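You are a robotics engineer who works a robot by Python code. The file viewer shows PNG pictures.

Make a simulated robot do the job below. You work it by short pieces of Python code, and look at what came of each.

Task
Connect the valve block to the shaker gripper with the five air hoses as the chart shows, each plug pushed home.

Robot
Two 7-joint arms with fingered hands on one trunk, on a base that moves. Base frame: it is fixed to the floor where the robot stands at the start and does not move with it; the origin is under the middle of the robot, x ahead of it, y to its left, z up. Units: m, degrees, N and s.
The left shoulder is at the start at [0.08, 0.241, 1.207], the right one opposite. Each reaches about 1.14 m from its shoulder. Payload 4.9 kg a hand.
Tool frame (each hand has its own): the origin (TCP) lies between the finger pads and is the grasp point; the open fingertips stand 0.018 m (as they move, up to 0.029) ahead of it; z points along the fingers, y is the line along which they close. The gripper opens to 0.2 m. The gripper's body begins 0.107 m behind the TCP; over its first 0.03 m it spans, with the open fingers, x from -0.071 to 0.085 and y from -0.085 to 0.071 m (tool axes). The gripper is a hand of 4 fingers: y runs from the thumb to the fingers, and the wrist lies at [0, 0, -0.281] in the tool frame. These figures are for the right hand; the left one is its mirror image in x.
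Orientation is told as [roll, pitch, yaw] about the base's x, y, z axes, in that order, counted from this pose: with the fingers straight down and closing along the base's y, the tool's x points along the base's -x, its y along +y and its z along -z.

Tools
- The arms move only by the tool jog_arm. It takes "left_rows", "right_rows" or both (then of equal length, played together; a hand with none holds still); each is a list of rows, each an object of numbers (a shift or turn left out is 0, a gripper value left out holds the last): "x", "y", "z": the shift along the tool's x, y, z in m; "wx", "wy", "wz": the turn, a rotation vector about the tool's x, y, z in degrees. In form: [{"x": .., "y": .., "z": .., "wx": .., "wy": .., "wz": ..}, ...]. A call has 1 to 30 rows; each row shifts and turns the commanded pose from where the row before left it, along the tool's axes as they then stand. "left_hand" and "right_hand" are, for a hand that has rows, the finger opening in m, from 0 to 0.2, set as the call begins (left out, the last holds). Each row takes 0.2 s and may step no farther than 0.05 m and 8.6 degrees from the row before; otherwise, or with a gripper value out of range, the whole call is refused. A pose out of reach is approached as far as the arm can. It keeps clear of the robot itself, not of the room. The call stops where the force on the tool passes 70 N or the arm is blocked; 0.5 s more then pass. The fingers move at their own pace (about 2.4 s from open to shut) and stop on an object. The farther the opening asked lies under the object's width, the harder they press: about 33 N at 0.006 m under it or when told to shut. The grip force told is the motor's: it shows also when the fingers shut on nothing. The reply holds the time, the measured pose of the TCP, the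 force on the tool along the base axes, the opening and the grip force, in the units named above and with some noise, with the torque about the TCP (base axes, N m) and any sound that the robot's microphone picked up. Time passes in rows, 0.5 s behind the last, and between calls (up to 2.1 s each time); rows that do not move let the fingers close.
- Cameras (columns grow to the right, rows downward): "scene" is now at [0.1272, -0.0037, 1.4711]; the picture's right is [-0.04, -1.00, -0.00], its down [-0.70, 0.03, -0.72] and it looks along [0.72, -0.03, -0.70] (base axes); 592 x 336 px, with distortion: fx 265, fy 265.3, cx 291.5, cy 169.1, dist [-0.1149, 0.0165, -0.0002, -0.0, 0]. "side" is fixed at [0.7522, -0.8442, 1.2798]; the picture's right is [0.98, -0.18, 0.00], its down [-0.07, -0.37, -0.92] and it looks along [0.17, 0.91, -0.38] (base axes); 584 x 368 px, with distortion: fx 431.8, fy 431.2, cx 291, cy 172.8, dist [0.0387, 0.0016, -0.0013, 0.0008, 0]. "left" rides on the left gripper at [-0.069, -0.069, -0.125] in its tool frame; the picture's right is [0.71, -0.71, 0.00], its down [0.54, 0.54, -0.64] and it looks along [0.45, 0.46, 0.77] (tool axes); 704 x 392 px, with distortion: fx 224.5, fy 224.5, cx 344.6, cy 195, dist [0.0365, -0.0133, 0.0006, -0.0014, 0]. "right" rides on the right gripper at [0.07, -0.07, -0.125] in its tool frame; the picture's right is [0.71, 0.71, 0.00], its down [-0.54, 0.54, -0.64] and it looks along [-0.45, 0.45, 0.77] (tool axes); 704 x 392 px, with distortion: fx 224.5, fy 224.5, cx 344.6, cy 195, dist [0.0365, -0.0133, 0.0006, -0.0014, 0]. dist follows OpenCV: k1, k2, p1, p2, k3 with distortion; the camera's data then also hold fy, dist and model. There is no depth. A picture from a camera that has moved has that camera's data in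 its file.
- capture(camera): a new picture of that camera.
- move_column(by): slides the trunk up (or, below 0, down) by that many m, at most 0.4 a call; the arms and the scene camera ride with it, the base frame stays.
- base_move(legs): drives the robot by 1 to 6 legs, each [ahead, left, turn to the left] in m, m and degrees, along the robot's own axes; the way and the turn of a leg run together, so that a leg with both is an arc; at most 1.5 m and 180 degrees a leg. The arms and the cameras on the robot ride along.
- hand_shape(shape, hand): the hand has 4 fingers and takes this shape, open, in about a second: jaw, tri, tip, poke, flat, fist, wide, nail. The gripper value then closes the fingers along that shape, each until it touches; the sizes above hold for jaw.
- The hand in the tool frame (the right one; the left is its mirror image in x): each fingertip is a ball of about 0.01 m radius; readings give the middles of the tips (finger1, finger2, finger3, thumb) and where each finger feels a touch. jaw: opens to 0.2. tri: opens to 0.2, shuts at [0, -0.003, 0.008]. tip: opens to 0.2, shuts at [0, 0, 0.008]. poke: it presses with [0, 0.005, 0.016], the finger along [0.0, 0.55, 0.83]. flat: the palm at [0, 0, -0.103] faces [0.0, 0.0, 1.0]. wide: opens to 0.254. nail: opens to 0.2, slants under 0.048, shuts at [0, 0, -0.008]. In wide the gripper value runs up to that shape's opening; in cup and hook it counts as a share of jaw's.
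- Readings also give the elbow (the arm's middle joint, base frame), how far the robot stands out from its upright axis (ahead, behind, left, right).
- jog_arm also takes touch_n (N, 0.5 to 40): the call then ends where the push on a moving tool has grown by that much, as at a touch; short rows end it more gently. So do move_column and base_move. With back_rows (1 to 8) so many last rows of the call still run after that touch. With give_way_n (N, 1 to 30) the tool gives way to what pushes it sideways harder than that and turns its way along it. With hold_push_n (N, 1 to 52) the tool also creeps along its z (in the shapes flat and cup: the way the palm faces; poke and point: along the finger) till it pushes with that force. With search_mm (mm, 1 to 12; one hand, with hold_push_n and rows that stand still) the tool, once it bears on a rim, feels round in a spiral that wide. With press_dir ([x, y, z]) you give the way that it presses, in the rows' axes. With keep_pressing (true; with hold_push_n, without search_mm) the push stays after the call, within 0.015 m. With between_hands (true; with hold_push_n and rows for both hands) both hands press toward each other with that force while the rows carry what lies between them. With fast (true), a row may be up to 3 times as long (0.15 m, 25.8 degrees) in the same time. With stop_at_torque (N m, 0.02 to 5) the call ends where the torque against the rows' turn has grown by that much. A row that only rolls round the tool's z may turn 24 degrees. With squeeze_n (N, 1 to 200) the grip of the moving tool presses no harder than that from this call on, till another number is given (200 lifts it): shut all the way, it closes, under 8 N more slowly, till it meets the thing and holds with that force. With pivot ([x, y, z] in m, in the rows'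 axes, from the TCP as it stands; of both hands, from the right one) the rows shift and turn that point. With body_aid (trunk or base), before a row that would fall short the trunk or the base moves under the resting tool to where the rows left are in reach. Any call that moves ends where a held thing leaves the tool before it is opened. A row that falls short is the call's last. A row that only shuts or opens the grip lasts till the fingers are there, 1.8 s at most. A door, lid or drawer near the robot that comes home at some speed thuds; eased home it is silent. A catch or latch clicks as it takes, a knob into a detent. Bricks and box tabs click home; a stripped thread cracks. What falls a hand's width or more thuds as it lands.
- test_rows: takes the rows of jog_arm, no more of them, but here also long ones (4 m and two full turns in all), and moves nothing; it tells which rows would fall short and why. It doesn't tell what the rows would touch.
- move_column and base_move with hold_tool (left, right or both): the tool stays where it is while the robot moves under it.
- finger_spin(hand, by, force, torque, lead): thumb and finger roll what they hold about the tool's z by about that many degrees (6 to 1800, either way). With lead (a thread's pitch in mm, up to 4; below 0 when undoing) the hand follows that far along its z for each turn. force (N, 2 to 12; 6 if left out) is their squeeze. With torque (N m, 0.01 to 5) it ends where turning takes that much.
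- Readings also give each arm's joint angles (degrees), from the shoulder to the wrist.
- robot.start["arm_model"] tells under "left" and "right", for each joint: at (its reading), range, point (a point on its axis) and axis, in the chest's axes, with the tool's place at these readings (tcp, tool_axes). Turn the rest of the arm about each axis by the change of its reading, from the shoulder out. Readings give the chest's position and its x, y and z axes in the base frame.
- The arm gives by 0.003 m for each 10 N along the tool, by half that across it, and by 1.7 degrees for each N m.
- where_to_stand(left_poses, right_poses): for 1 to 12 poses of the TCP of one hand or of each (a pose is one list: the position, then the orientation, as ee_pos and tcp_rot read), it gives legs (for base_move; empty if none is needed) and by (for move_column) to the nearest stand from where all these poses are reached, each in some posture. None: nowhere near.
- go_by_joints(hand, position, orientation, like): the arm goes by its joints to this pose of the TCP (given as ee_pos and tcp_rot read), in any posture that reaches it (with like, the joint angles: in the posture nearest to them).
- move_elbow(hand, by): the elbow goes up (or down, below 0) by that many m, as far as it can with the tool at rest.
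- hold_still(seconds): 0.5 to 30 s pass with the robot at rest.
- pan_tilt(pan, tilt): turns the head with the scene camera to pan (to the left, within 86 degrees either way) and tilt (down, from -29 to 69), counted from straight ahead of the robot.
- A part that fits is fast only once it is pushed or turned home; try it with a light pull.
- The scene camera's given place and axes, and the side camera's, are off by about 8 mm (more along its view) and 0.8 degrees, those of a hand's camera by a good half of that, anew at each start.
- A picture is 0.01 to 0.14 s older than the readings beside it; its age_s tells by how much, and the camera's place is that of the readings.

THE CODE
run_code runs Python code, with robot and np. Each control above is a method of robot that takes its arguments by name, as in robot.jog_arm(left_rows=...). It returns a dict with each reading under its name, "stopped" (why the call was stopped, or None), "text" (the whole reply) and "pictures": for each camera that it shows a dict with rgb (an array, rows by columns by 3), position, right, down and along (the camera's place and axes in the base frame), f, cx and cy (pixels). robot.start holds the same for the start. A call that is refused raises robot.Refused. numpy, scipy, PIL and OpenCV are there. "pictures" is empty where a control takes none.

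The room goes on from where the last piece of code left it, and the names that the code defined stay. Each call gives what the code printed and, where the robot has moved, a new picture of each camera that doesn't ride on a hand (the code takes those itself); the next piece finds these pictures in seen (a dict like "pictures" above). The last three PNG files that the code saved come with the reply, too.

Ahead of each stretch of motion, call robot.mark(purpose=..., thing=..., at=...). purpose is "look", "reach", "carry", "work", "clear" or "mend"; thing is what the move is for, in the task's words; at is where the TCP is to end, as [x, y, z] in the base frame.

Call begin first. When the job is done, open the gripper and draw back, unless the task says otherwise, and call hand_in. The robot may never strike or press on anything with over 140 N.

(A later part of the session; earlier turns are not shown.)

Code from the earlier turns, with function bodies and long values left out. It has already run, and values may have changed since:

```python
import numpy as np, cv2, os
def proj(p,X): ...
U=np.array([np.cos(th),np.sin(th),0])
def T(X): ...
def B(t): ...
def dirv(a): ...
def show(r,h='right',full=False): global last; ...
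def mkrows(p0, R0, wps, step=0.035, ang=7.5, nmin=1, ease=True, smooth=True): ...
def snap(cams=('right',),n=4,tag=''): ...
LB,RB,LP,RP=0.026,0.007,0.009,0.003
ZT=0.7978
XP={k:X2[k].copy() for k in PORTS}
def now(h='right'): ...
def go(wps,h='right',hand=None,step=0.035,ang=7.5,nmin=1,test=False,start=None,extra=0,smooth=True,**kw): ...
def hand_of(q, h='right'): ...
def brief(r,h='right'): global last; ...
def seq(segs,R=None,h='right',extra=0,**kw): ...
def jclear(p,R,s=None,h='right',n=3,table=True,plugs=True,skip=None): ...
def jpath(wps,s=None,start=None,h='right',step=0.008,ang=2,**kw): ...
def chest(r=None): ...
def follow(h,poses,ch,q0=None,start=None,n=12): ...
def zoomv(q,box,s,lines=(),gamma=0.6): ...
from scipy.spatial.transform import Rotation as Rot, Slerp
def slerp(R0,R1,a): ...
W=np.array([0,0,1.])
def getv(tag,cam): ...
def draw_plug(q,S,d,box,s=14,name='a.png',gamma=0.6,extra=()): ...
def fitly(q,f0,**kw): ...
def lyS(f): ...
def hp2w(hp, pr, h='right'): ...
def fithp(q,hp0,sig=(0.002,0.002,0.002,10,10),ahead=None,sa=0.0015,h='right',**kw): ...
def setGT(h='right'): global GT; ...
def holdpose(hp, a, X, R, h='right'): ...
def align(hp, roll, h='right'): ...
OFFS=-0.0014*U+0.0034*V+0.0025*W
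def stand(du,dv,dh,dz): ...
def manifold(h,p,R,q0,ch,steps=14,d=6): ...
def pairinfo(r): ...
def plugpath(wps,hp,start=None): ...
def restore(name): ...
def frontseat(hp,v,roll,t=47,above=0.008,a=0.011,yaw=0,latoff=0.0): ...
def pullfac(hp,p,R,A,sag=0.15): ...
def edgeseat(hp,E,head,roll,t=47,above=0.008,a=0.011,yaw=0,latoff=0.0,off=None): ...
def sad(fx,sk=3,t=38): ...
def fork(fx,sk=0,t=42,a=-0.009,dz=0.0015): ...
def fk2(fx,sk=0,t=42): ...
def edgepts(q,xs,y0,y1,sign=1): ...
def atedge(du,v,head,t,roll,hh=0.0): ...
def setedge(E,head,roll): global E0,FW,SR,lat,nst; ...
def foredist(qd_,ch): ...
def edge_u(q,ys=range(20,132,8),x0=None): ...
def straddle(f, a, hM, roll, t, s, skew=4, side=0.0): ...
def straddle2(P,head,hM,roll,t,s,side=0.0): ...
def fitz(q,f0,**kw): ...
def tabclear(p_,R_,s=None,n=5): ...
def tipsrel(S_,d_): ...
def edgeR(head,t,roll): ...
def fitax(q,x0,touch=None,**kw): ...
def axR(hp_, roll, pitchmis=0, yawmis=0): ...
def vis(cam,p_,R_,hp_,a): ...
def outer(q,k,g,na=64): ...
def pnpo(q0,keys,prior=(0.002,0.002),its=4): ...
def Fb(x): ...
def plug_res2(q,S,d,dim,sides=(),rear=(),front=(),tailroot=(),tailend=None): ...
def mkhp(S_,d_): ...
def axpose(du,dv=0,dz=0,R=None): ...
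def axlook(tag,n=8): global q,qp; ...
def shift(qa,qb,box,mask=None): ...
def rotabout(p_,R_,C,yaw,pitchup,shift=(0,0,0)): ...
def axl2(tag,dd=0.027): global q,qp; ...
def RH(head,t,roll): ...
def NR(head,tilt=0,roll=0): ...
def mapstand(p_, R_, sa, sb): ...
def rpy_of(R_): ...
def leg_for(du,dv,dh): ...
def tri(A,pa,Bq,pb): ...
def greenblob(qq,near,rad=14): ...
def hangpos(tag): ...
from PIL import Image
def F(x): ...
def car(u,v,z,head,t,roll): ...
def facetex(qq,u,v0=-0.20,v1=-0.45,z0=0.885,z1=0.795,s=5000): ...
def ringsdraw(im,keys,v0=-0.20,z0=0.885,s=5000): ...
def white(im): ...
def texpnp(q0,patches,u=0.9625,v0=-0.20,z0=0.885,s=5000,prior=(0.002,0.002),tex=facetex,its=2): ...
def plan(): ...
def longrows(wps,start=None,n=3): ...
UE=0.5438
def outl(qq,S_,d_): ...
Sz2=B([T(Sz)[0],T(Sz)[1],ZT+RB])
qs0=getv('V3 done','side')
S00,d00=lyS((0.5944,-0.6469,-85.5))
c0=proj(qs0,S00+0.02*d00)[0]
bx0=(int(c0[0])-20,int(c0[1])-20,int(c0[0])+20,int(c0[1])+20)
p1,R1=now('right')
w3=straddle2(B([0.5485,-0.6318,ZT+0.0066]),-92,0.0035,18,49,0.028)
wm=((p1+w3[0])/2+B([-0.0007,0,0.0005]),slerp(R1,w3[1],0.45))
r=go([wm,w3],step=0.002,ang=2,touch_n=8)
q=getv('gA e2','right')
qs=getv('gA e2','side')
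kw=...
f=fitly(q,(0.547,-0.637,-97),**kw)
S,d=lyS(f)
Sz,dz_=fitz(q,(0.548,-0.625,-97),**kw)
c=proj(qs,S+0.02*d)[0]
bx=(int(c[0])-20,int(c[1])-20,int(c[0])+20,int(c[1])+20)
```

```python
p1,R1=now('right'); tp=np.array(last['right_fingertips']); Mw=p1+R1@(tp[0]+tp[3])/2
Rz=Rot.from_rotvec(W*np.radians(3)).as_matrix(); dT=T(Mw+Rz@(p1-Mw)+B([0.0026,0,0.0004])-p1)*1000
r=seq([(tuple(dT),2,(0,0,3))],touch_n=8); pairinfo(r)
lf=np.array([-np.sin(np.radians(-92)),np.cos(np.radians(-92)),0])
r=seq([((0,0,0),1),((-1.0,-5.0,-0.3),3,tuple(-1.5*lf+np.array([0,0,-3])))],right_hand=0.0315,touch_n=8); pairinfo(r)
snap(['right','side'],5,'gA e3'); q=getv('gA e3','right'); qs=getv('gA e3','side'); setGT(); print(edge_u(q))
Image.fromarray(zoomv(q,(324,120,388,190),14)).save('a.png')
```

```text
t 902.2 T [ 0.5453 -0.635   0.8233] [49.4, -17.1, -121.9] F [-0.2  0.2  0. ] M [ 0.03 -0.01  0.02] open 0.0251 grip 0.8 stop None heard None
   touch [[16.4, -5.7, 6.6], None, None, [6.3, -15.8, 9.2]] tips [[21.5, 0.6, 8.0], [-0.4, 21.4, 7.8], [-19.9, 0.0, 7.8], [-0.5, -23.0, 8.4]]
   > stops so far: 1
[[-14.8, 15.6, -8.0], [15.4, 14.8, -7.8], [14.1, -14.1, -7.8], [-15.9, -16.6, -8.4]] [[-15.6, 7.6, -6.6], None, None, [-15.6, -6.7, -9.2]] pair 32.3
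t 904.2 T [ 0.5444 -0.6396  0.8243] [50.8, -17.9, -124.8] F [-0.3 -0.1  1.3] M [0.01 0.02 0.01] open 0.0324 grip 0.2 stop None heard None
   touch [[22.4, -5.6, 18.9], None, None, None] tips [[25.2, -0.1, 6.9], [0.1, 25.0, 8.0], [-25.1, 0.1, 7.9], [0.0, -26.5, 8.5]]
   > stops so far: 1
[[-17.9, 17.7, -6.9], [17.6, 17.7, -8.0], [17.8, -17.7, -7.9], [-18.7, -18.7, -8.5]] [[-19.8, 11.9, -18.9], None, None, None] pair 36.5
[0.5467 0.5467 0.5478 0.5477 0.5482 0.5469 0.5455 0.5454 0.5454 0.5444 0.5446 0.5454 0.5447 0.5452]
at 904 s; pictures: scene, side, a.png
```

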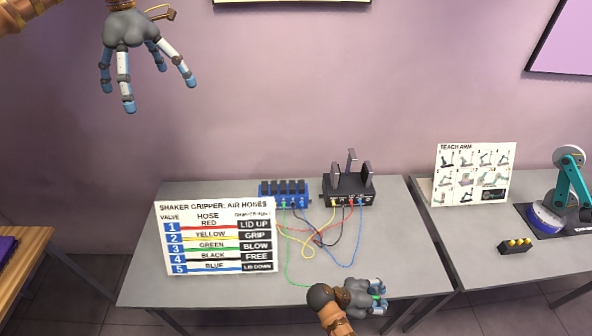

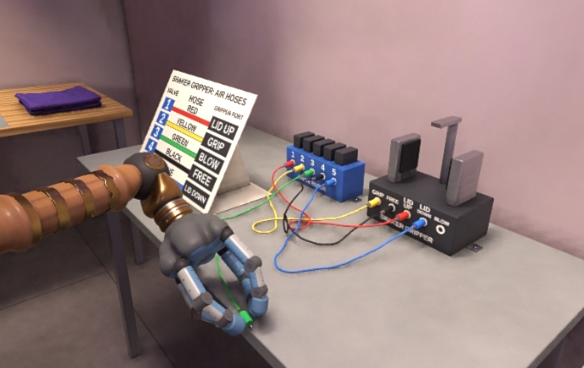

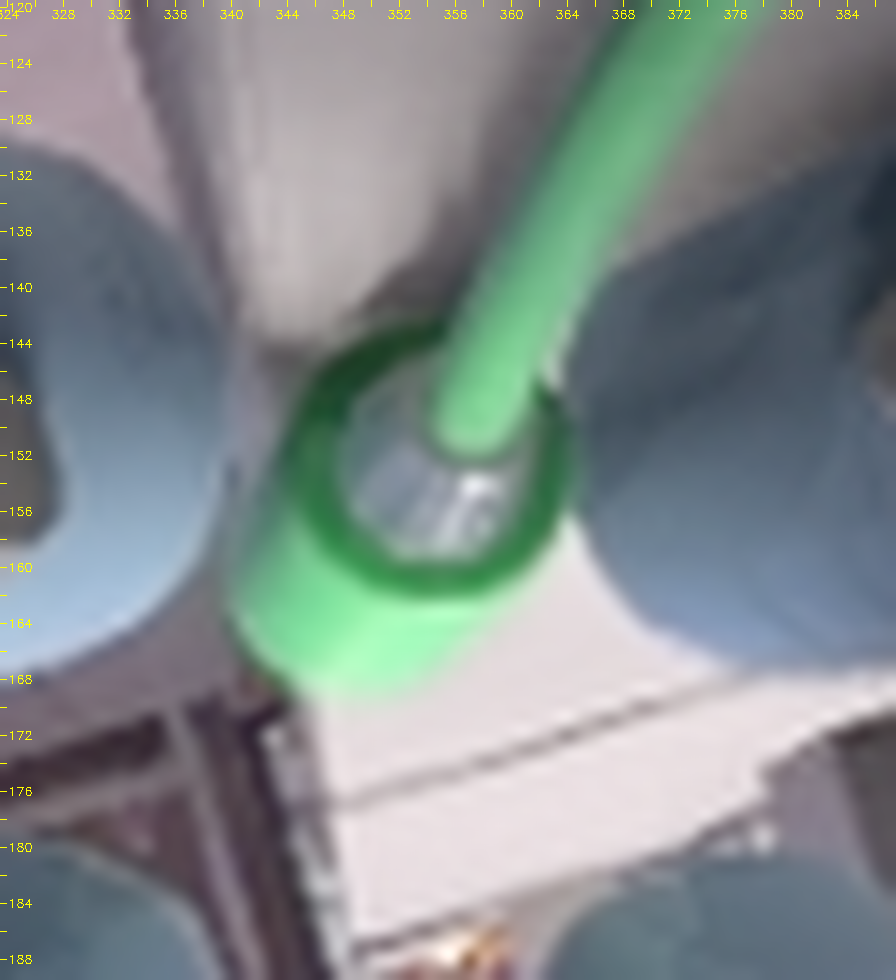

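```python
kw=dict(rear=[(343.7,152.3),(345.3,157.5),(349.5,161.4),(354.5,162.5),(360,160.7),(363.6,156.3),(364.7,151.5),(346,146),(350,142.9),(353.5,142)],front=[(339.7,161.5),(342.5,167),(348.5,169.4),(353,168.3)],sides=[(358,164.3),(341.5,156)],tailroot=[(347.5,152.8),(349.2,157.2),(354.2,159.7),(359,158.3),(361.3,154)],tailend=(357.7,148.7))
f=fitly(q,(0.548,-0.640,-99),**kw); S,d=lyS(f); tipsrel(S,d); print(T(S))
Sz,dz_=fitz(q,(0.550,-0.628,-99),**kw); tipsrel(Sz,dz_)
hp=fithp(q,np.array([-0.022,0,-0.005,-5,-46]),sig=(0.004,0.004,0.004,15,10),**kw)
draw_plug(q,Sz,dz_,(324,116,388,190),s=10,extra=[np.array(proj(q,np.array([B([UE,v_,ZT]) for v_ in np.linspace(-0.55,-0.9,30)]))).reshape(-1,2)])
c=proj(qs,S+0.02*d)[0]; bx=(int(c[0])-20,int(c[1])-20,int(c[0])+20,int(c[1])+20)
Image.fromarray(np.hstack([zoomv(qs,bx,14,outl(qs,S,d)),zoomv(qs,bx,14,outl(qs,Sz,dz_))])).save('b.png')
print(tabclear(*now('right'),None))
```

```text
fit [  0.5494  -0.6447 -99.6358] res [ 0.72 -1.2   0.55  0.29 -0.   -0.27 -0.33 -0.06  0.59  0.41  0.45  0.58  0.3   0.8   0.97  0.95 -0.1   0.05  0.1   0.24  0.04 -0.21  0.11]
  tip along -0.5 left 14.9 up 7.2 | touch along 7.9 radial 13.7 at [ 0.5634 -0.6419  0.8016]
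  tip along 23.7 left 10.2 up 32.8
  tip along 28.6 left -23.2 up 22.2
  tip along 5.2 left -18.8 up -5.5
[ 0.5516 -0.6319  0.8048]
S [ 0.5514 -0.6285  0.8052] yaw -99.4 pitch 1.6 [ 0.1  -0.69  0.32  0.14 -0.06 -0.32 -0.45 -0.29  0.3   0.12  0.15  0.29  0.27  0.22 -0.01 -0.09 -0.25  0.02  0.13  0.2  -0.12 -0.33 -0.59  0.11  0.28]
  tip along 3.0 left 15.7 up 6.8 | touch along 11.2 radial 14.6 at [ 0.5634 -0.6419  0.8016]
  tip along 27.9 left 10.9 up 32.4
  tip along 32.4 left -22.6 up 21.8
  tip along 8.2 left -18.1 up -5.9
hp [-22.5   1.3  -4.2 -10.5 -46.4] sd [0.8 0.1 1.3 0.7 0.5] | pinch ahead of shoulder 5.6, axis below tip line 0.6 | world yaw -99.4 pitch 1.6 rms 0.29
[('LR2', 1.4), ('LL2', 3.9), ('LL1', 7.8), ('cam', 8.4), ('LR1', 11.4)]
at 904 s; pictures: a.png, b.png
```

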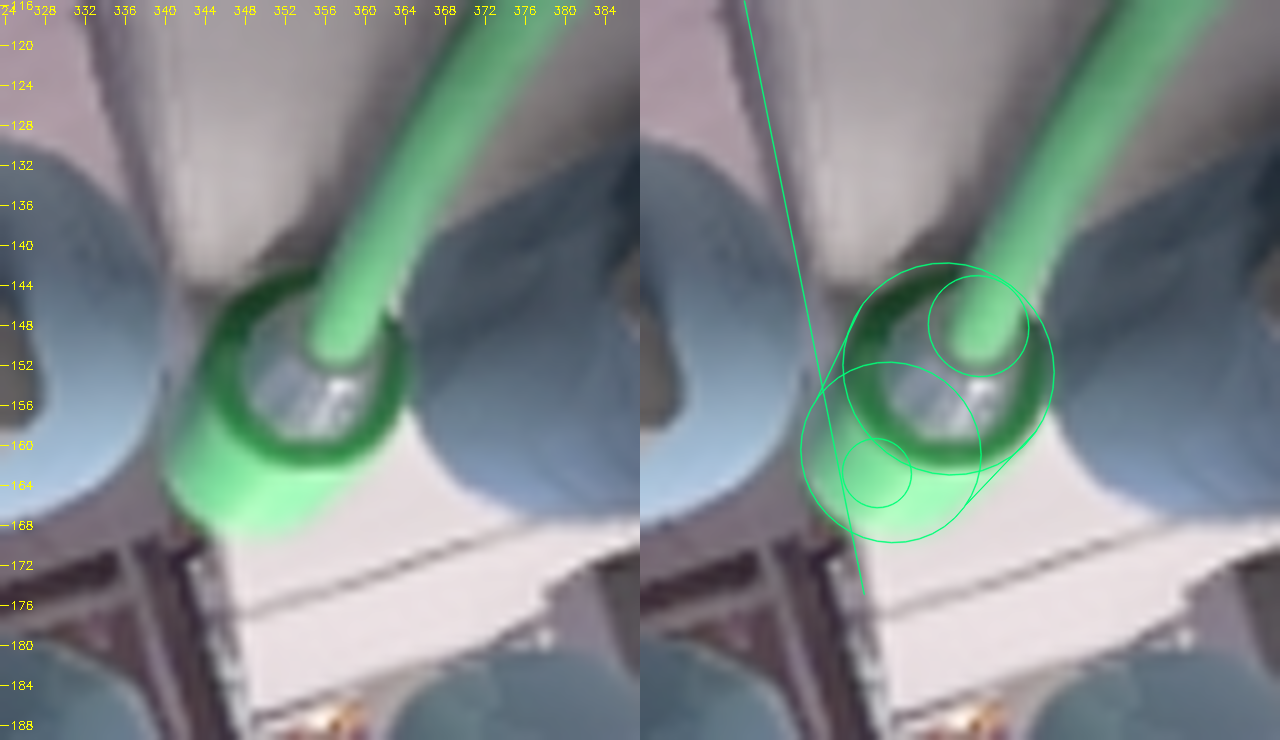

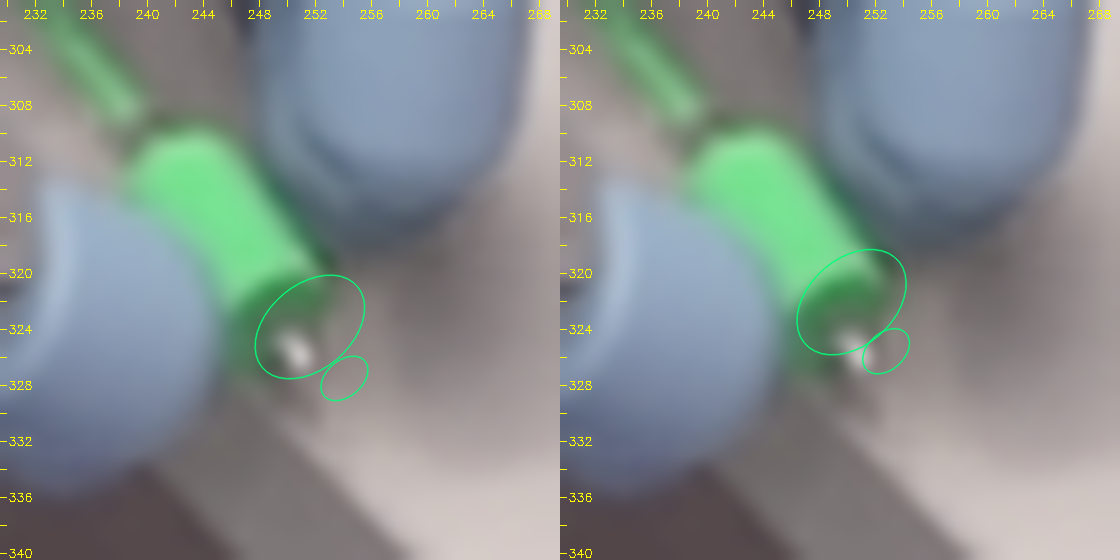

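```python
p1,R1=now('right'); tp=np.array(last['right_fingertips']); Mw=p1+R1@(tp[0]+tp[3])/2
Rz=Rot.from_rotvec(W*np.radians(-4)).as_matrix(); dT=T(Mw+Rz@(p1-Mw)+B([-0.0020,0.0003,-0.0006])-p1)*1000
r=seq([(tuple(dT),2,(0,0,-4))],touch_n=8); pairinfo(r)
r=seq([((-0.7,0,-0.5),2),((0,0,0),3)],right_hand=0.0125,squeeze_n=7); pairinfo(r)
snap(['right'],5,'gA e4'); q=getv('gA e4','right'); setGT()
Image.fromarray(zoomv(q,(324,126,388,190),14)).save('a.png')
```

```text
t 905.1 T [ 0.5419 -0.6395  0.8233] [50.6, -17.7, -129.1] F [-0.2 -0.1 -0.2] M [ 0.04  0.   -0.01] open 0.0327 grip 0.1 stop None heard None
   touch [[23.0, -4.6, 19.0], None, None, None] tips [[25.6, 0.7, 8.1], [0.1, 25.0, 8.0], [-25.1, 0.1, 7.9], [0.0, -26.5, 8.5]]
   > stops so far: 1
[[-17.6, 18.6, -8.1], [17.6, 17.7, -8.0], [17.8, -17.7, -7.9], [-18.7, -18.7, -8.5]] [[-19.5, 13.0, -19.0], None, None, None] pair 37.4
t 906.5 T [ 0.541  -0.6392  0.8218] [50.6, -17.8, -129.1] F [0.1 0.3 0.2] M [ 0.01  0.03 -0.04] open 0.0206 grip 6.8 stop None heard None
   touch [[13.7, -1.7, 6.7], None, None, [3.8, -12.3, 7.3]] tips [[18.6, 3.6, 6.3], [0.5, 12.5, 3.0], [-10.8, -0.7, 2.5], [0.6, -17.9, 6.8]]
   > stops so far: 1
[[-10.6, 15.7, -6.3], [8.5, 9.2, -3.0], [7.1, -8.1, -2.5], [-13.1, -12.2, -6.8]] [[-10.9, 8.5, -6.7], None, None, [-11.4, -6.0, -7.3]] pair 28.0
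at 907 s; pictures: scene, side, a.png
```

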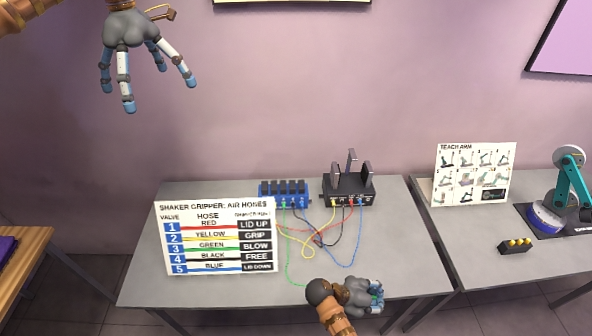

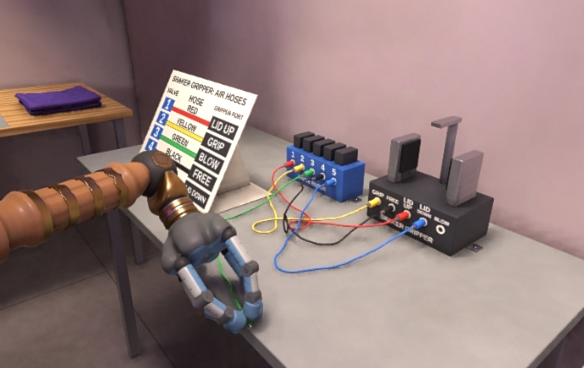

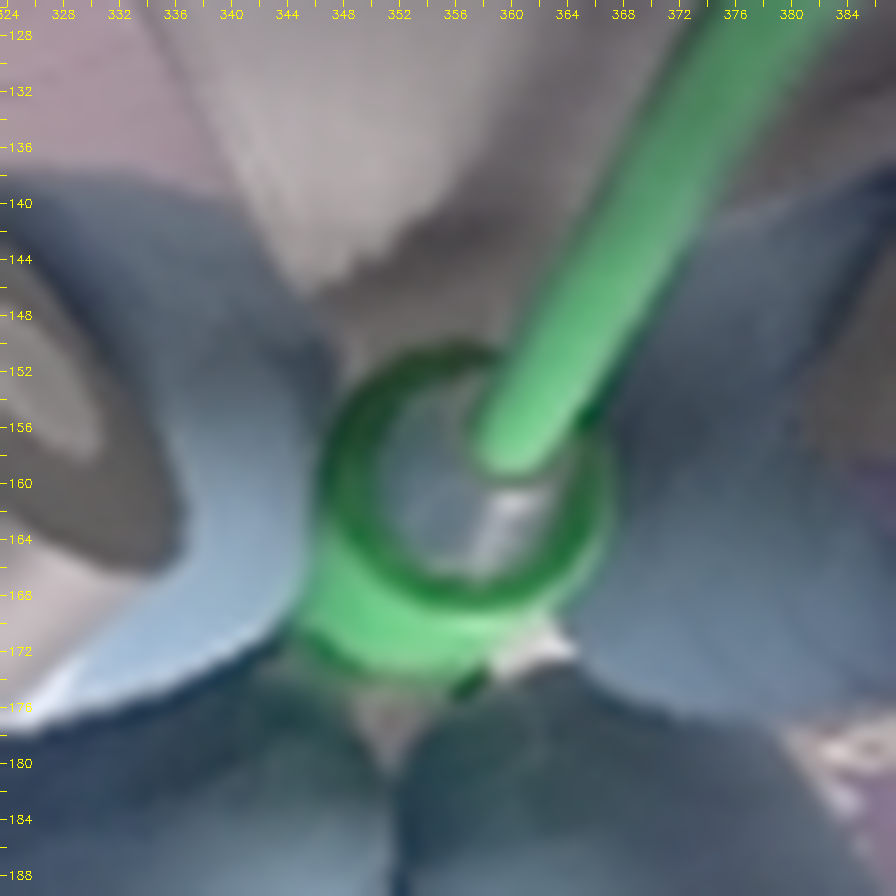

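```python
kw=dict(rear=[(346.2,160),(347.7,164.8),(351.7,168.5),(356.8,169.6),(362,168),(365.8,164),(367.2,159.5),(348.3,153.6),(352.3,150.4),(356,149.6)],front=[(344.3,169.5),(347,173),(352,174.8),(357,173.8)],tailroot=[(350,160),(351.6,164.3),(356.5,166.8),(361.3,165.5),(363.6,161)],tailend=(360.3,156))
hp=fithp(q,np.array([-0.0175,0.002,-0.005,-8,-47]),sig=(0.002,0.002,0.002,15,10),**kw)
S,d=hp2w(hp,hand_of(q)); print(T(S)); tipsrel(S,d)
draw_plug(q,S,d,(328,126,384,190),s=11)
for ro in (10,16,22,28,34):
    Rv=align(hp,ro)
    for gap in (0.004,-0.009):
        pv,_=holdpose(hp,LB+LP,XP['G5']+OFFS-gap*U,Rv); print(ro,gap,jclear(pv,Rv,None,n=4))
wA=[car(0.5465,-0.630,0.820,-100,48,18),car(0.562,-0.634,0.832,-94,46,14),car(0.600,-0.655,0.848,-72,46,10),car(0.660,-0.690,0.860,-40,47,12),car(0.740,-0.715,0.862,-14,48,18),car(0.830,-0.716,0.858,-2,48,22)]
p_,R_=now('right'); mn=[]
for w_ in mkrows(p_,R_,wA,0.012,5):
    p_=p_+R_@np.array([w_['x'],w_['y'],w_['z']]); R_=R_@Rot.from_rotvec([w_['wx'],w_['wy'],w_['wz']],degrees=True).as_matrix(); mn.append(tabclear(p_,R_,None,1)[0])
print(mn[:12]); print(jpath(wA,None,table=False)); go(wA,step=0.018,ang=5,test=True)
```

```text
hp [-18.1   3.   -2.6  -7.7 -47.5] sd [0.8 0.1 1.3 0.8 0.5] | pinch ahead of shoulder 7.2, axis below tip line 2.0 | world yaw -101.5 pitch 1.0 rms 0.30
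[ 0.5496 -0.6307  0.808 ]
  tip along 6.6 left 11.7 up 7.1 | touch along 7.4 radial 6.7 at [ 0.5531 -0.6388  0.8124]
  tip along 17.5 left 1.4 up 21.2
  tip along 17.8 left -14.9 up 15.2
  tip along 7.9 left -14.2 up -3.5 | touch along 8.8 radial 8.5 at [ 0.5396 -0.6376  0.8073]
10 0.004 [(7.7, 'plugG4', 'LL2'), (11.1, 'base', 'UR1'), (35.5, 'table', 'LR1'), (43.9, 'plugG3', 'LL1')]
10 -0.009 [(-1.9, 'base', 'UR1'), (3.0, 'plugG4', 'LL1'), (35.5, 'table', 'LR1'), (36.9, 'jawR', 'UL2')]
16 0.004 [(9.0, 'plugG4', 'LL2'), (11.1, 'base', 'UR1'), (32.6, 'table', 'LR1'), (45.1, 'plugG3', 'LL1')]
16 -0.009 [(-1.9, 'base', 'UR1'), (4.9, 'plugG4', 'LL1'), (32.6, 'table', 'LR1'), (36.8, 'jawR', 'UL2')]
22 0.004 [(10.4, 'plugG4', 'LL2'), (11.3, 'base', 'UR1'), (29.7, 'table', 'LR1'), (46.6, 'plugG3', 'LL1')]
22 -0.009 [(-1.7, 'base', 'UR2'), (7.0, 'plugG4', 'LL2'), (29.7, 'table', 'LR1'), (36.7, 'jawR', 'UL2')]
28 0.004 [(11.3, 'base', 'UR2'), (11.9, 'plugG4', 'LL2'), (24.9, 'table', 'LR0'), (48.3, 'plugG3', 'LL1')]
28 -0.009 [(-1.6, 'base', 'UR2'), (8.6, 'plugG4', 'LL2'), (24.9, 'table', 'LR0'), (36.7, 'jawR', 'UL2')]
34 0.004 [(11.5, 'base', 'UR2'), (13.3, 'plugG4', 'LL2'), (19.7, 'table', 'LR0'), (49.7, 'jawR', 'UL2')]
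34 -0.009 [(-1.4, 'base', 'UR2'), (10.3, 'plugG4', 'LL2'), (19.7, 'table', 'LR0'), (36.8, 'jawR', 'UL2')]
[('LR2', 7.4), ('LR2', 14.7), ('LR2', 18.5), ('LR1', 22.6), ('LR1', 26.9), ('LR1', 30.9), ('LR1', 34.4), ('LR1', 37.5), ('LR1', 39.8), ('LR1', 42.1), ('LR1', 44.1), ('LR1', 45.9)]
[(84.7, 'plugG4', 'UL2', 1.0), (105.3, 'base', 'UL2', 1.0), (106.3, 'plugG3', 'LL2', 1.0), (135.0, 'plugG2', 'LL2', 1.0), (141.6, 'jawR', 'UL2', 1.0)]
25 every row is in reach
right fingertips at the last pose, as now bent (base frame): [[1.072, -0.221, 0.866], [1.087, -0.227, 0.879], [1.094, -0.241, 0.872], [1.084, -0.244, 0.854]]
at 907 s; pictures: scene, side, a.png
```

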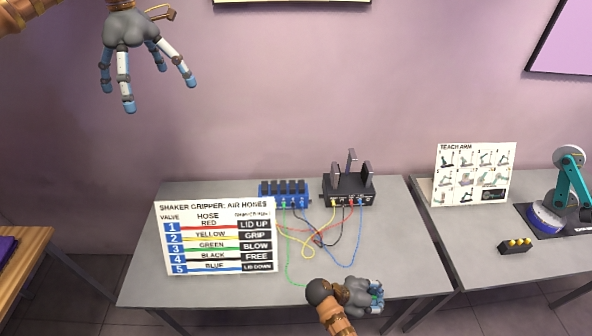

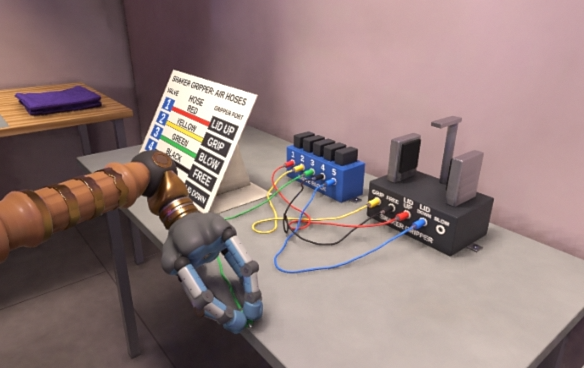

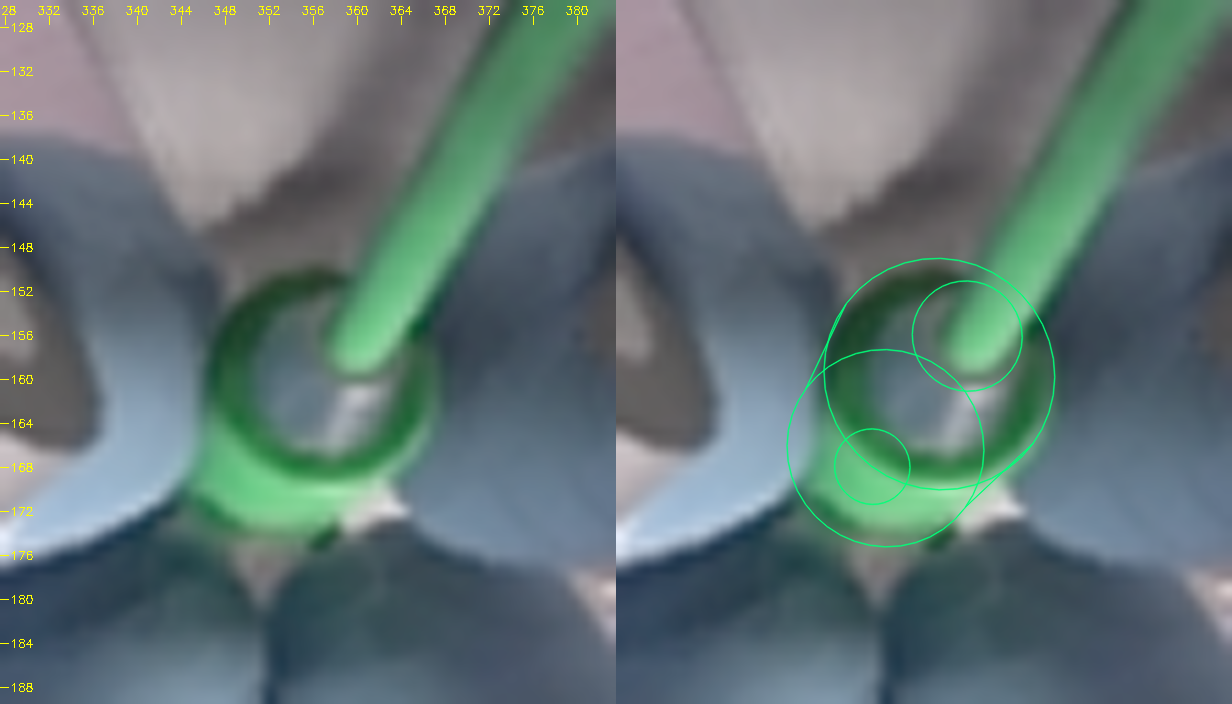

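```python
robot.mark(purpose='carry',thing='second green hose plug to the BLOW port',at=holdpose(hp,LB+LP,XP['G5']+OFFS-0.010*U,align(hp,22))[0].tolist())
r=seq([((0,0,0),2)],right_hand=0.008,squeeze_n=14); pairinfo(r)
tc=r.get('right_touch') or [None]*4
if tc[0] is not None and tc[3] is not None:
    r=go(wA,step=0.018,ang=5); pairinfo(r)
o=snap(['right','side'],5,'gA c1'); q=getv('gA c1','right'); setGT()
draw_plug(q,*hp2w(hp,hand_of(q)),(328,126,384,190),s=11)
Image.fromarray(cv2.resize(q['rgb'],None,fx=2,fy=2,interpolation=cv2.INTER_CUBIC)).save('c.png')
```

```text
t 907.2 T [ 0.541  -0.6392  0.8218] [50.6, -17.8, -129.2] F [0.  0.  0.1] M [ 0.    0.02 -0.02] open 0.0204 grip 13.6 stop None heard None
   touch [[13.4, -0.7, 5.8], None, None, [4.5, -11.7, 6.9]] tips [[17.4, 3.9, 6.1], [2.3, 8.7, 2.2], [-8.1, -2.5, 2.9], [0.5, -17.1, 7.3]]
   > stops so far: 1
[[-9.5, 15.1, -6.1], [4.5, 7.8, -2.2], [4.0, -7.5, -2.9], [-12.4, -11.7, -7.3]] [[-10.0, 9.0, -5.8], None, None, [-11.5, -5.1, -6.9]] pair 27.0
t 913.4 stop None | T [ 0.8398 -0.7249  0.8724] rpy [51.8, -14.0, -30.0] F [-0.4  0.3  0. ] M [0.01 0.02 0.  ] open 0.0197 grip 13.6 q [-94.3, -23.2, 98.5, 83.1, 56.0, -41.8, -60.5] elb [ 0.22 -0.74  1.1 ] {'right_touch': [[0.0126, -0.0018, 0.0057], None, None, [0.0034, -0.0122, 0.0069]], "right joints allow a turn about the tool's z of": [240.0, -200.0], 'stops so far': 1}
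 settled [ 0.8395 -0.7251  0.8735] err [-0.6 -1.1  2.2] [-0.41  0.27  0.1 ]
[[-9.8, 15.2, -6.9], [3.5, 7.0, -2.8], [4.0, -7.5, -2.9], [-12.4, -11.7, -7.3]] [[-10.2, 7.6, -5.7], None, None, [-11.0, -6.2, -6.9]] pair 27.1
at 913 s; pictures: scene, side, a.png, c.png
```

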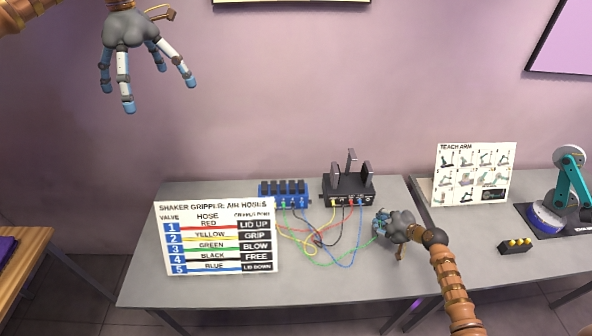

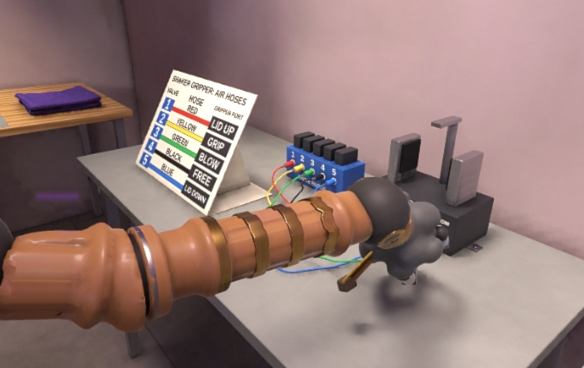

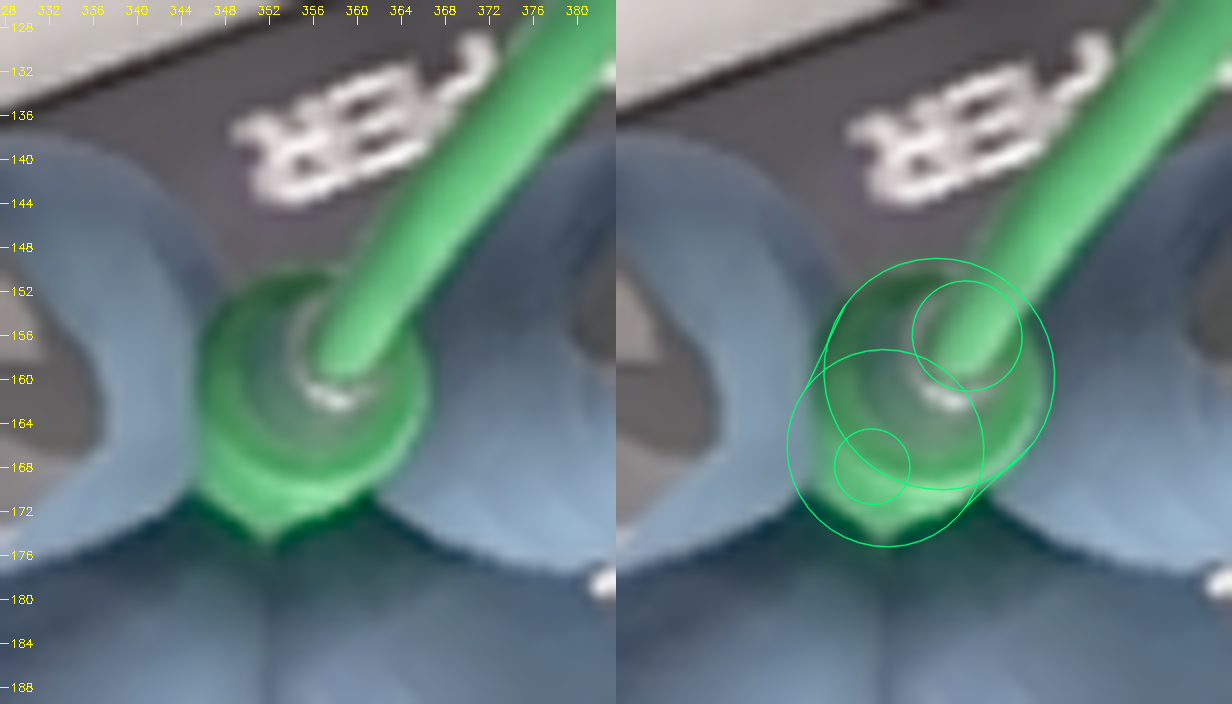

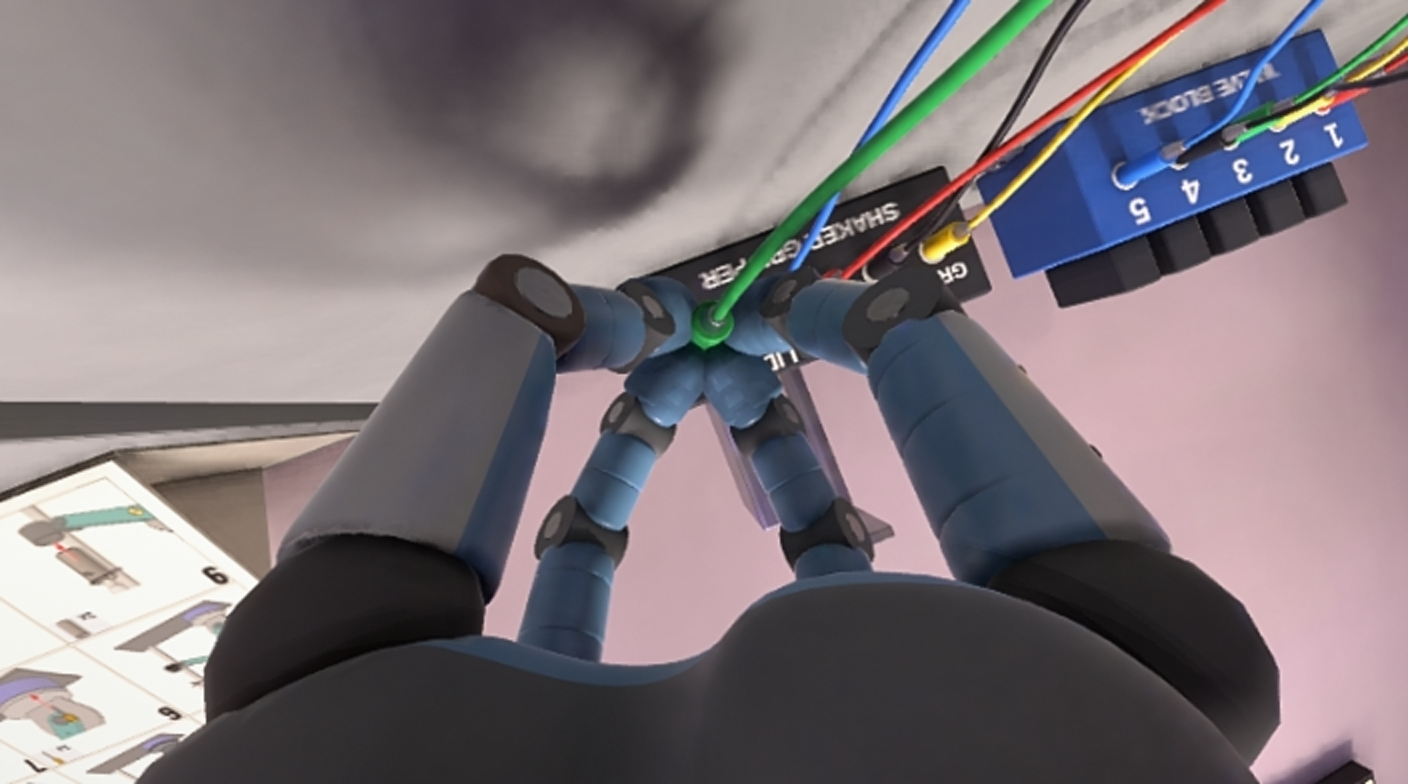

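```python
kw=dict(rear=[(345.4,160),(347,165),(351,168.5),(356,169.7),(361.3,168),(365.2,164),(366.6,159.7),(347.6,153.8),(351.5,150.6),(355.3,149.8)],front=[(345,169.5),(348,173),(351.7,174.8)],tailend=(358.6,157.6))
hp=fithp(q,hp,sig=(0.002,0.002,0.002,10,4),ahead=0.007,sa=0.001,**kw)
wP=holdpose(hp,LB+LP,XP['G5']+OFFS-0.012*U,align(hp,22)); wE=holdpose(hp,LB+LP,XP['G5']+OFFS+0.012*U,align(hp,22))
print(jpath([wP],None)); ch=chest(last)
print(follow('right',[wP,wE],ch))
print(robot.test_rows(right_rows=longrows([wP,wE],n=5))['text'])
p1,R1=now('right')
for m_ in manifold('right',p1,R1,last['right_joint angles'],ch,steps=10,d=12)[::2]: print(m_)
print()
qe=follow('right',[wE],ch)[-1][2]
for m_ in manifold('right',*wE,qe,ch,steps=10,d=12)[::2]: print(m_)
```

```text
hp [-17.5   2.5  -3.2  -5.6 -49.2] sd [0.5 0.1 0.8 1.2 0.6] | pinch ahead of shoulder 7.2, axis below tip line 2.3 | world yaw 0.1 pitch -0.9 rms 0.40
[(12.9, 'plugG4', 'LL2', 1.0), (22.9, 'base', 'UR1', 1.0), (29.8, 'table', 'LR0', 1.0), (48.8, 'plugG3', 'LL1', 1.0), (61.6, 'jawR', 'UL2', 1.0)]
[(np.float64(72.8), 1, [-106, -56, 63, 69, 82, -7, -37], [(156, 'table', 'fore'), (323, 'base', 'fore')], array([ 0.3 , -0.9 ,  1.25])), (np.float64(122.1), 1, [-106, -26, 113, 67, 59, -37, -62], [(152, 'table', 'fore'), (316, 'base', 'fore')], array([ 0.26, -0.76,  1.12]))]
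right hand would fall short: row 4, 5, 6, 7, 8, 9, 10 (row 4: joint 1 at its end (1 is at the shoulder); short by 0.017 m and 0.0 degrees; another posture of the arm reaches the last pose; with body_aid the robot looks for a place from which the rows are in reach)
right fingertips at the last pose, as now bent (base frame): [[1.161, -0.159, 0.856], [1.173, -0.167, 0.866], [1.18, -0.178, 0.86], [1.174, -0.18, 0.844]]
(1, [-106, -61, 58, 82, 28, -7, 18], [0.31, -0.92, 1.27])
(3, [-104, -58, 61, 82, 43, -9, -1], [0.29, -0.91, 1.26])
(5, [-102, -54, 65, 82, 55, -13, -19], [0.27, -0.9, 1.23])
(9, [-98, -46, 73, 82, 62, -21, -36], [0.25, -0.87, 1.19])
(13, [-94, -35, 85, 82, 61, -31, -50], [0.23, -0.81, 1.14])
(12, [-95, -24, 99, 82, 56, -42, -60], [0.22, -0.75, 1.1])
(4, [-103, -16, 116, 82, 52, -49, -68], [0.23, -0.69, 1.09])
(-8, [-115, -11, 135, 82, 49, -53, -72], [0.24, -0.66, 1.08])
(-23, [-130, -10, 153, 82, 47, -56, -75], [0.25, -0.64, 1.08])
(-38, [-145, -9, 171, 82, 45, -58, -77], [0.26, -0.62, 1.08])
(-54, [-161, -9, 189, 82, 43, -60, -80], [0.27, -0.61, 1.08])

(-17, [-124, -61, 63, 62, 151, -2, -97], [0.41, -0.86, 1.28])
(-17, [-124, -60, 64, 62, 133, -2, -80], [0.41, -0.86, 1.27])
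(-16, [-123, -59, 66, 62, 115, -4, -65], [0.4, -0.86, 1.27])
(-14, [-121, -55, 72, 62, 97, -8, -53], [0.39, -0.85, 1.25])
(-12, [-119, -47, 85, 62, 83, -17, -53], [0.36, -0.83, 1.2])
(-13, [-120, -38, 102, 62, 73, -26, -59], [0.34, -0.79, 1.17])
(-18, [-125, -31, 120, 62, 65, -34, -65], [0.34, -0.75, 1.14])
(-27, [-134, -26, 139, 62, 58, -40, -71], [0.34, -0.71, 1.12])
(-37, [-144, -23, 158, 62, 52, -45, -76], [0.35, -0.68, 1.12])
(-49, [-156, -22, 177, 62, 47, -49, -80], [0.36, -0.65, 1.11])
(-61, [-168, -23, 197, 62, 42, -52, -85], [0.37, -0.62, 1.11])
at 913 s; pictures: scene, side
```

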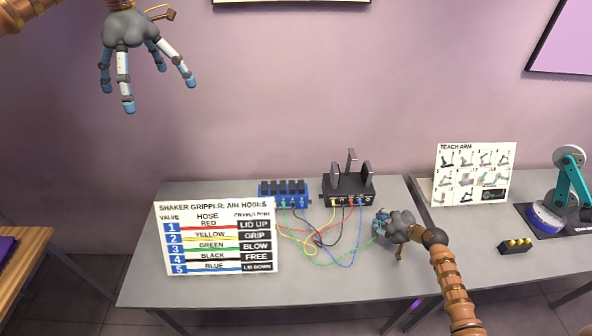

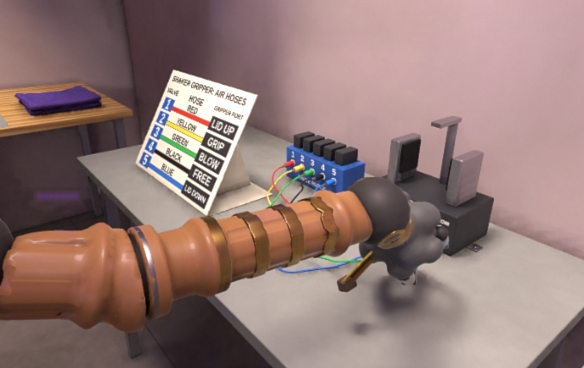

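```python
ch0=chest(last); bxy=np.r_[last['robot x, y, heading'][:2],0.0]; print(T(bxy),last['stands out'],T(last['left_ee_pos']))
for SB in [(0.08,0,0,0),(0.08,0.005,0,0),(0.05,-0.05,3,0),(0.02,-0.10,8,0),(0.08,0,0,-0.02)]:
    st=mapstand(p1,R1,(0,0,0,0),SB); print(SB,np.round(T(st[0]),3),jclear(*st,None,n=2))
    for o_ in follow('right',[wP,wE],stand(*SB),start=st): print('   ',o_)
```

```text
[ 0.0885 -0.3279  0.    ] [0.885, 0.3, 0.599, 0.542] [0.8488 0.0124 1.4783]
(0.08, 0, 0, 0) [ 0.919 -0.725  0.873] [(27.7, 'base', 'UR2'), (29.7, 'plugG4', 'LL2')]
    (np.float64(0.0), 11, [-96, -23, 99, 81, 57, -39, -62], [(181, 'table', 'fore'), (246, 'base', 'fore')], array([ 0.31, -0.74,  1.1 ]))
    (np.float64(0.0), 5, [-102, -27, 100, 77, 60, -35, -59], [(181, 'table', 'fore'), (226, 'base', 'fore')], array([ 0.33, -0.76,  1.12]))
(0.08, 0.005, 0, 0) [ 0.919 -0.72   0.873] [(25.6, 'plugG4', 'LL2'), (27.4, 'base', 'UR2')]
    (np.float64(0.0), 11, [-96, -23, 99, 80, 58, -39, -62], [(181, 'table', 'fore'), (246, 'base', 'fore')], array([ 0.31, -0.74,  1.1 ]))
    (np.float64(0.0), 5, [-102, -27, 100, 77, 61, -35, -60], [(181, 'table', 'fore'), (226, 'base', 'fore')], array([ 0.33, -0.76,  1.12]))
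(0.05, -0.05, 3, 0) [ 0.909 -0.735  0.873] [(38.2, 'base', 'UR2'), (41.5, 'table', 'LR1')]
    (np.float64(0.0), 9, [-98, -22, 100, 81, 51, -37, -55], [(181, 'table', 'fore'), (246, 'base', 'fore')], array([ 0.3 , -0.77,  1.1 ]))
    (np.float64(0.1), 3, [-104, -27, 98, 77, 54, -32, -50], [(181, 'table', 'fore'), (226, 'base', 'fore')], array([ 0.33, -0.8 ,  1.12]))
(0.02, -0.1, 8, 0) [ 0.907 -0.717  0.873] [(29.6, 'plugG4', 'LL2'), (35.6, 'base', 'UR1')]
    (np.float64(0.1), 9, [-98, -20, 102, 82, 46, -36, -50], [(181, 'table', 'fore'), (246, 'base', 'fore')], array([ 0.3 , -0.79,  1.09]))
    (np.float64(0.1), 4, [-103, -26, 101, 78, 47, -32, -45], [(181, 'table', 'fore'), (226, 'base', 'fore')], array([ 0.33, -0.82,  1.11]))
(0.08, 0, 0, -0.02) [ 0.919 -0.725  0.853] [(21.5, 'table', 'LR1'), (24.9, 'plugG4', 'LL2')]
    (np.float64(0.0), 12, [-95, -23, 99, 84, 55, -41, -59], [(181, 'table', 'fore'), (246, 'base', 'fore')], array([ 0.3 , -0.74,  1.08]))
    (np.float64(0.0), 6, [-101, -27, 100, 80, 57, -38, -57], [(181, 'table', 'fore'), (226, 'base', 'fore')], array([ 0.33, -0.76,  1.09]))
at 913 s; pictures: none, as the robot has not moved
```

```python
SB=(0.105,0,0,0)
for o_ in follow('right',[(p1,R1),wP,wE],stand(*SB),start=mapstand(p1,R1,(0,0,0,0),SB)): print('   ',o_)
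lg=leg_for(0.105,0,0); print(lg)
r=robot.base_move(legs=[lg],hold_tool='right'); show(r,'right'); pairinfo(r); print(T(np.r_[r['robot x, y, heading'][:2],0]),T(r['left_ee_pos']),r['left_force'])
print(robot.test_rows(right_rows=longrows([wP,wE],n=5))['text'])
o=snap(['right'],5,'gA c2'); q=getv('gA c2','right'); setGT()
draw_plug(q,*hp2w(hp,hand_of(q)),(328,126,384,190),s=11)
```

```text
(np.float64(0.0), 14, [-56, -18, 71, 96, 55, -49, -67], [(196, 'table', 'fore'), (326, 'base', 'fore')], array([ 0.23, -0.69,  1.08]))
    (np.float64(0.0), 18, [-89, -18, 97, 84, 55, -43, -65], [(181, 'table', 'fore'), (246, 'base', 'fore')], array([ 0.31, -0.71,  1.09]))
    (np.float64(0.0), 11, [-96, -22, 100, 81, 57, -40, -63], [(181, 'table', 'fore'), (226, 'base', 'fore')], array([ 0.33, -0.73,  1.1 ]))
[0.10499984007589522, -0.0001832594784193231, 0.0]
t 917.2 stop None | T [ 0.8359 -0.7247  0.8715] rpy [51.8, -14.0, -30.0] F [ 0.4 -0.   0. ] M [-0.   -0.02 -0.01] open 0.0199 grip 14.5 q [-56.1, -19.5, 70.0, 96.6, 55.0, -47.9, -66.0] elb [ 0.22 -0.7   1.08] {'right_touch': [[0.0131, -0.0006, 0.0059], None, None, [0.0027, -0.0113, 0.0073]], 'stops so far': 1}
[[-9.8, 15.2, -6.9], [3.5, 7.0, -2.8], [4.0, -7.5, -2.9], [-12.4, -11.7, -7.3]] [[-9.7, 8.8, -5.9], None, None, [-9.9, -6.1, -7.3]] pair 27.1
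[ 0.1836 -0.3245  0.    ] [0.9494 0.01   1.4772] [0.1, 0.3, 0.1]
every row is in reach
right fingertips at the last pose, as now bent (base frame): [[1.163, -0.16, 0.856], [1.174, -0.167, 0.867], [1.181, -0.179, 0.861], [1.175, -0.181, 0.845]]
at 917 s; pictures: scene, side, a.png
```

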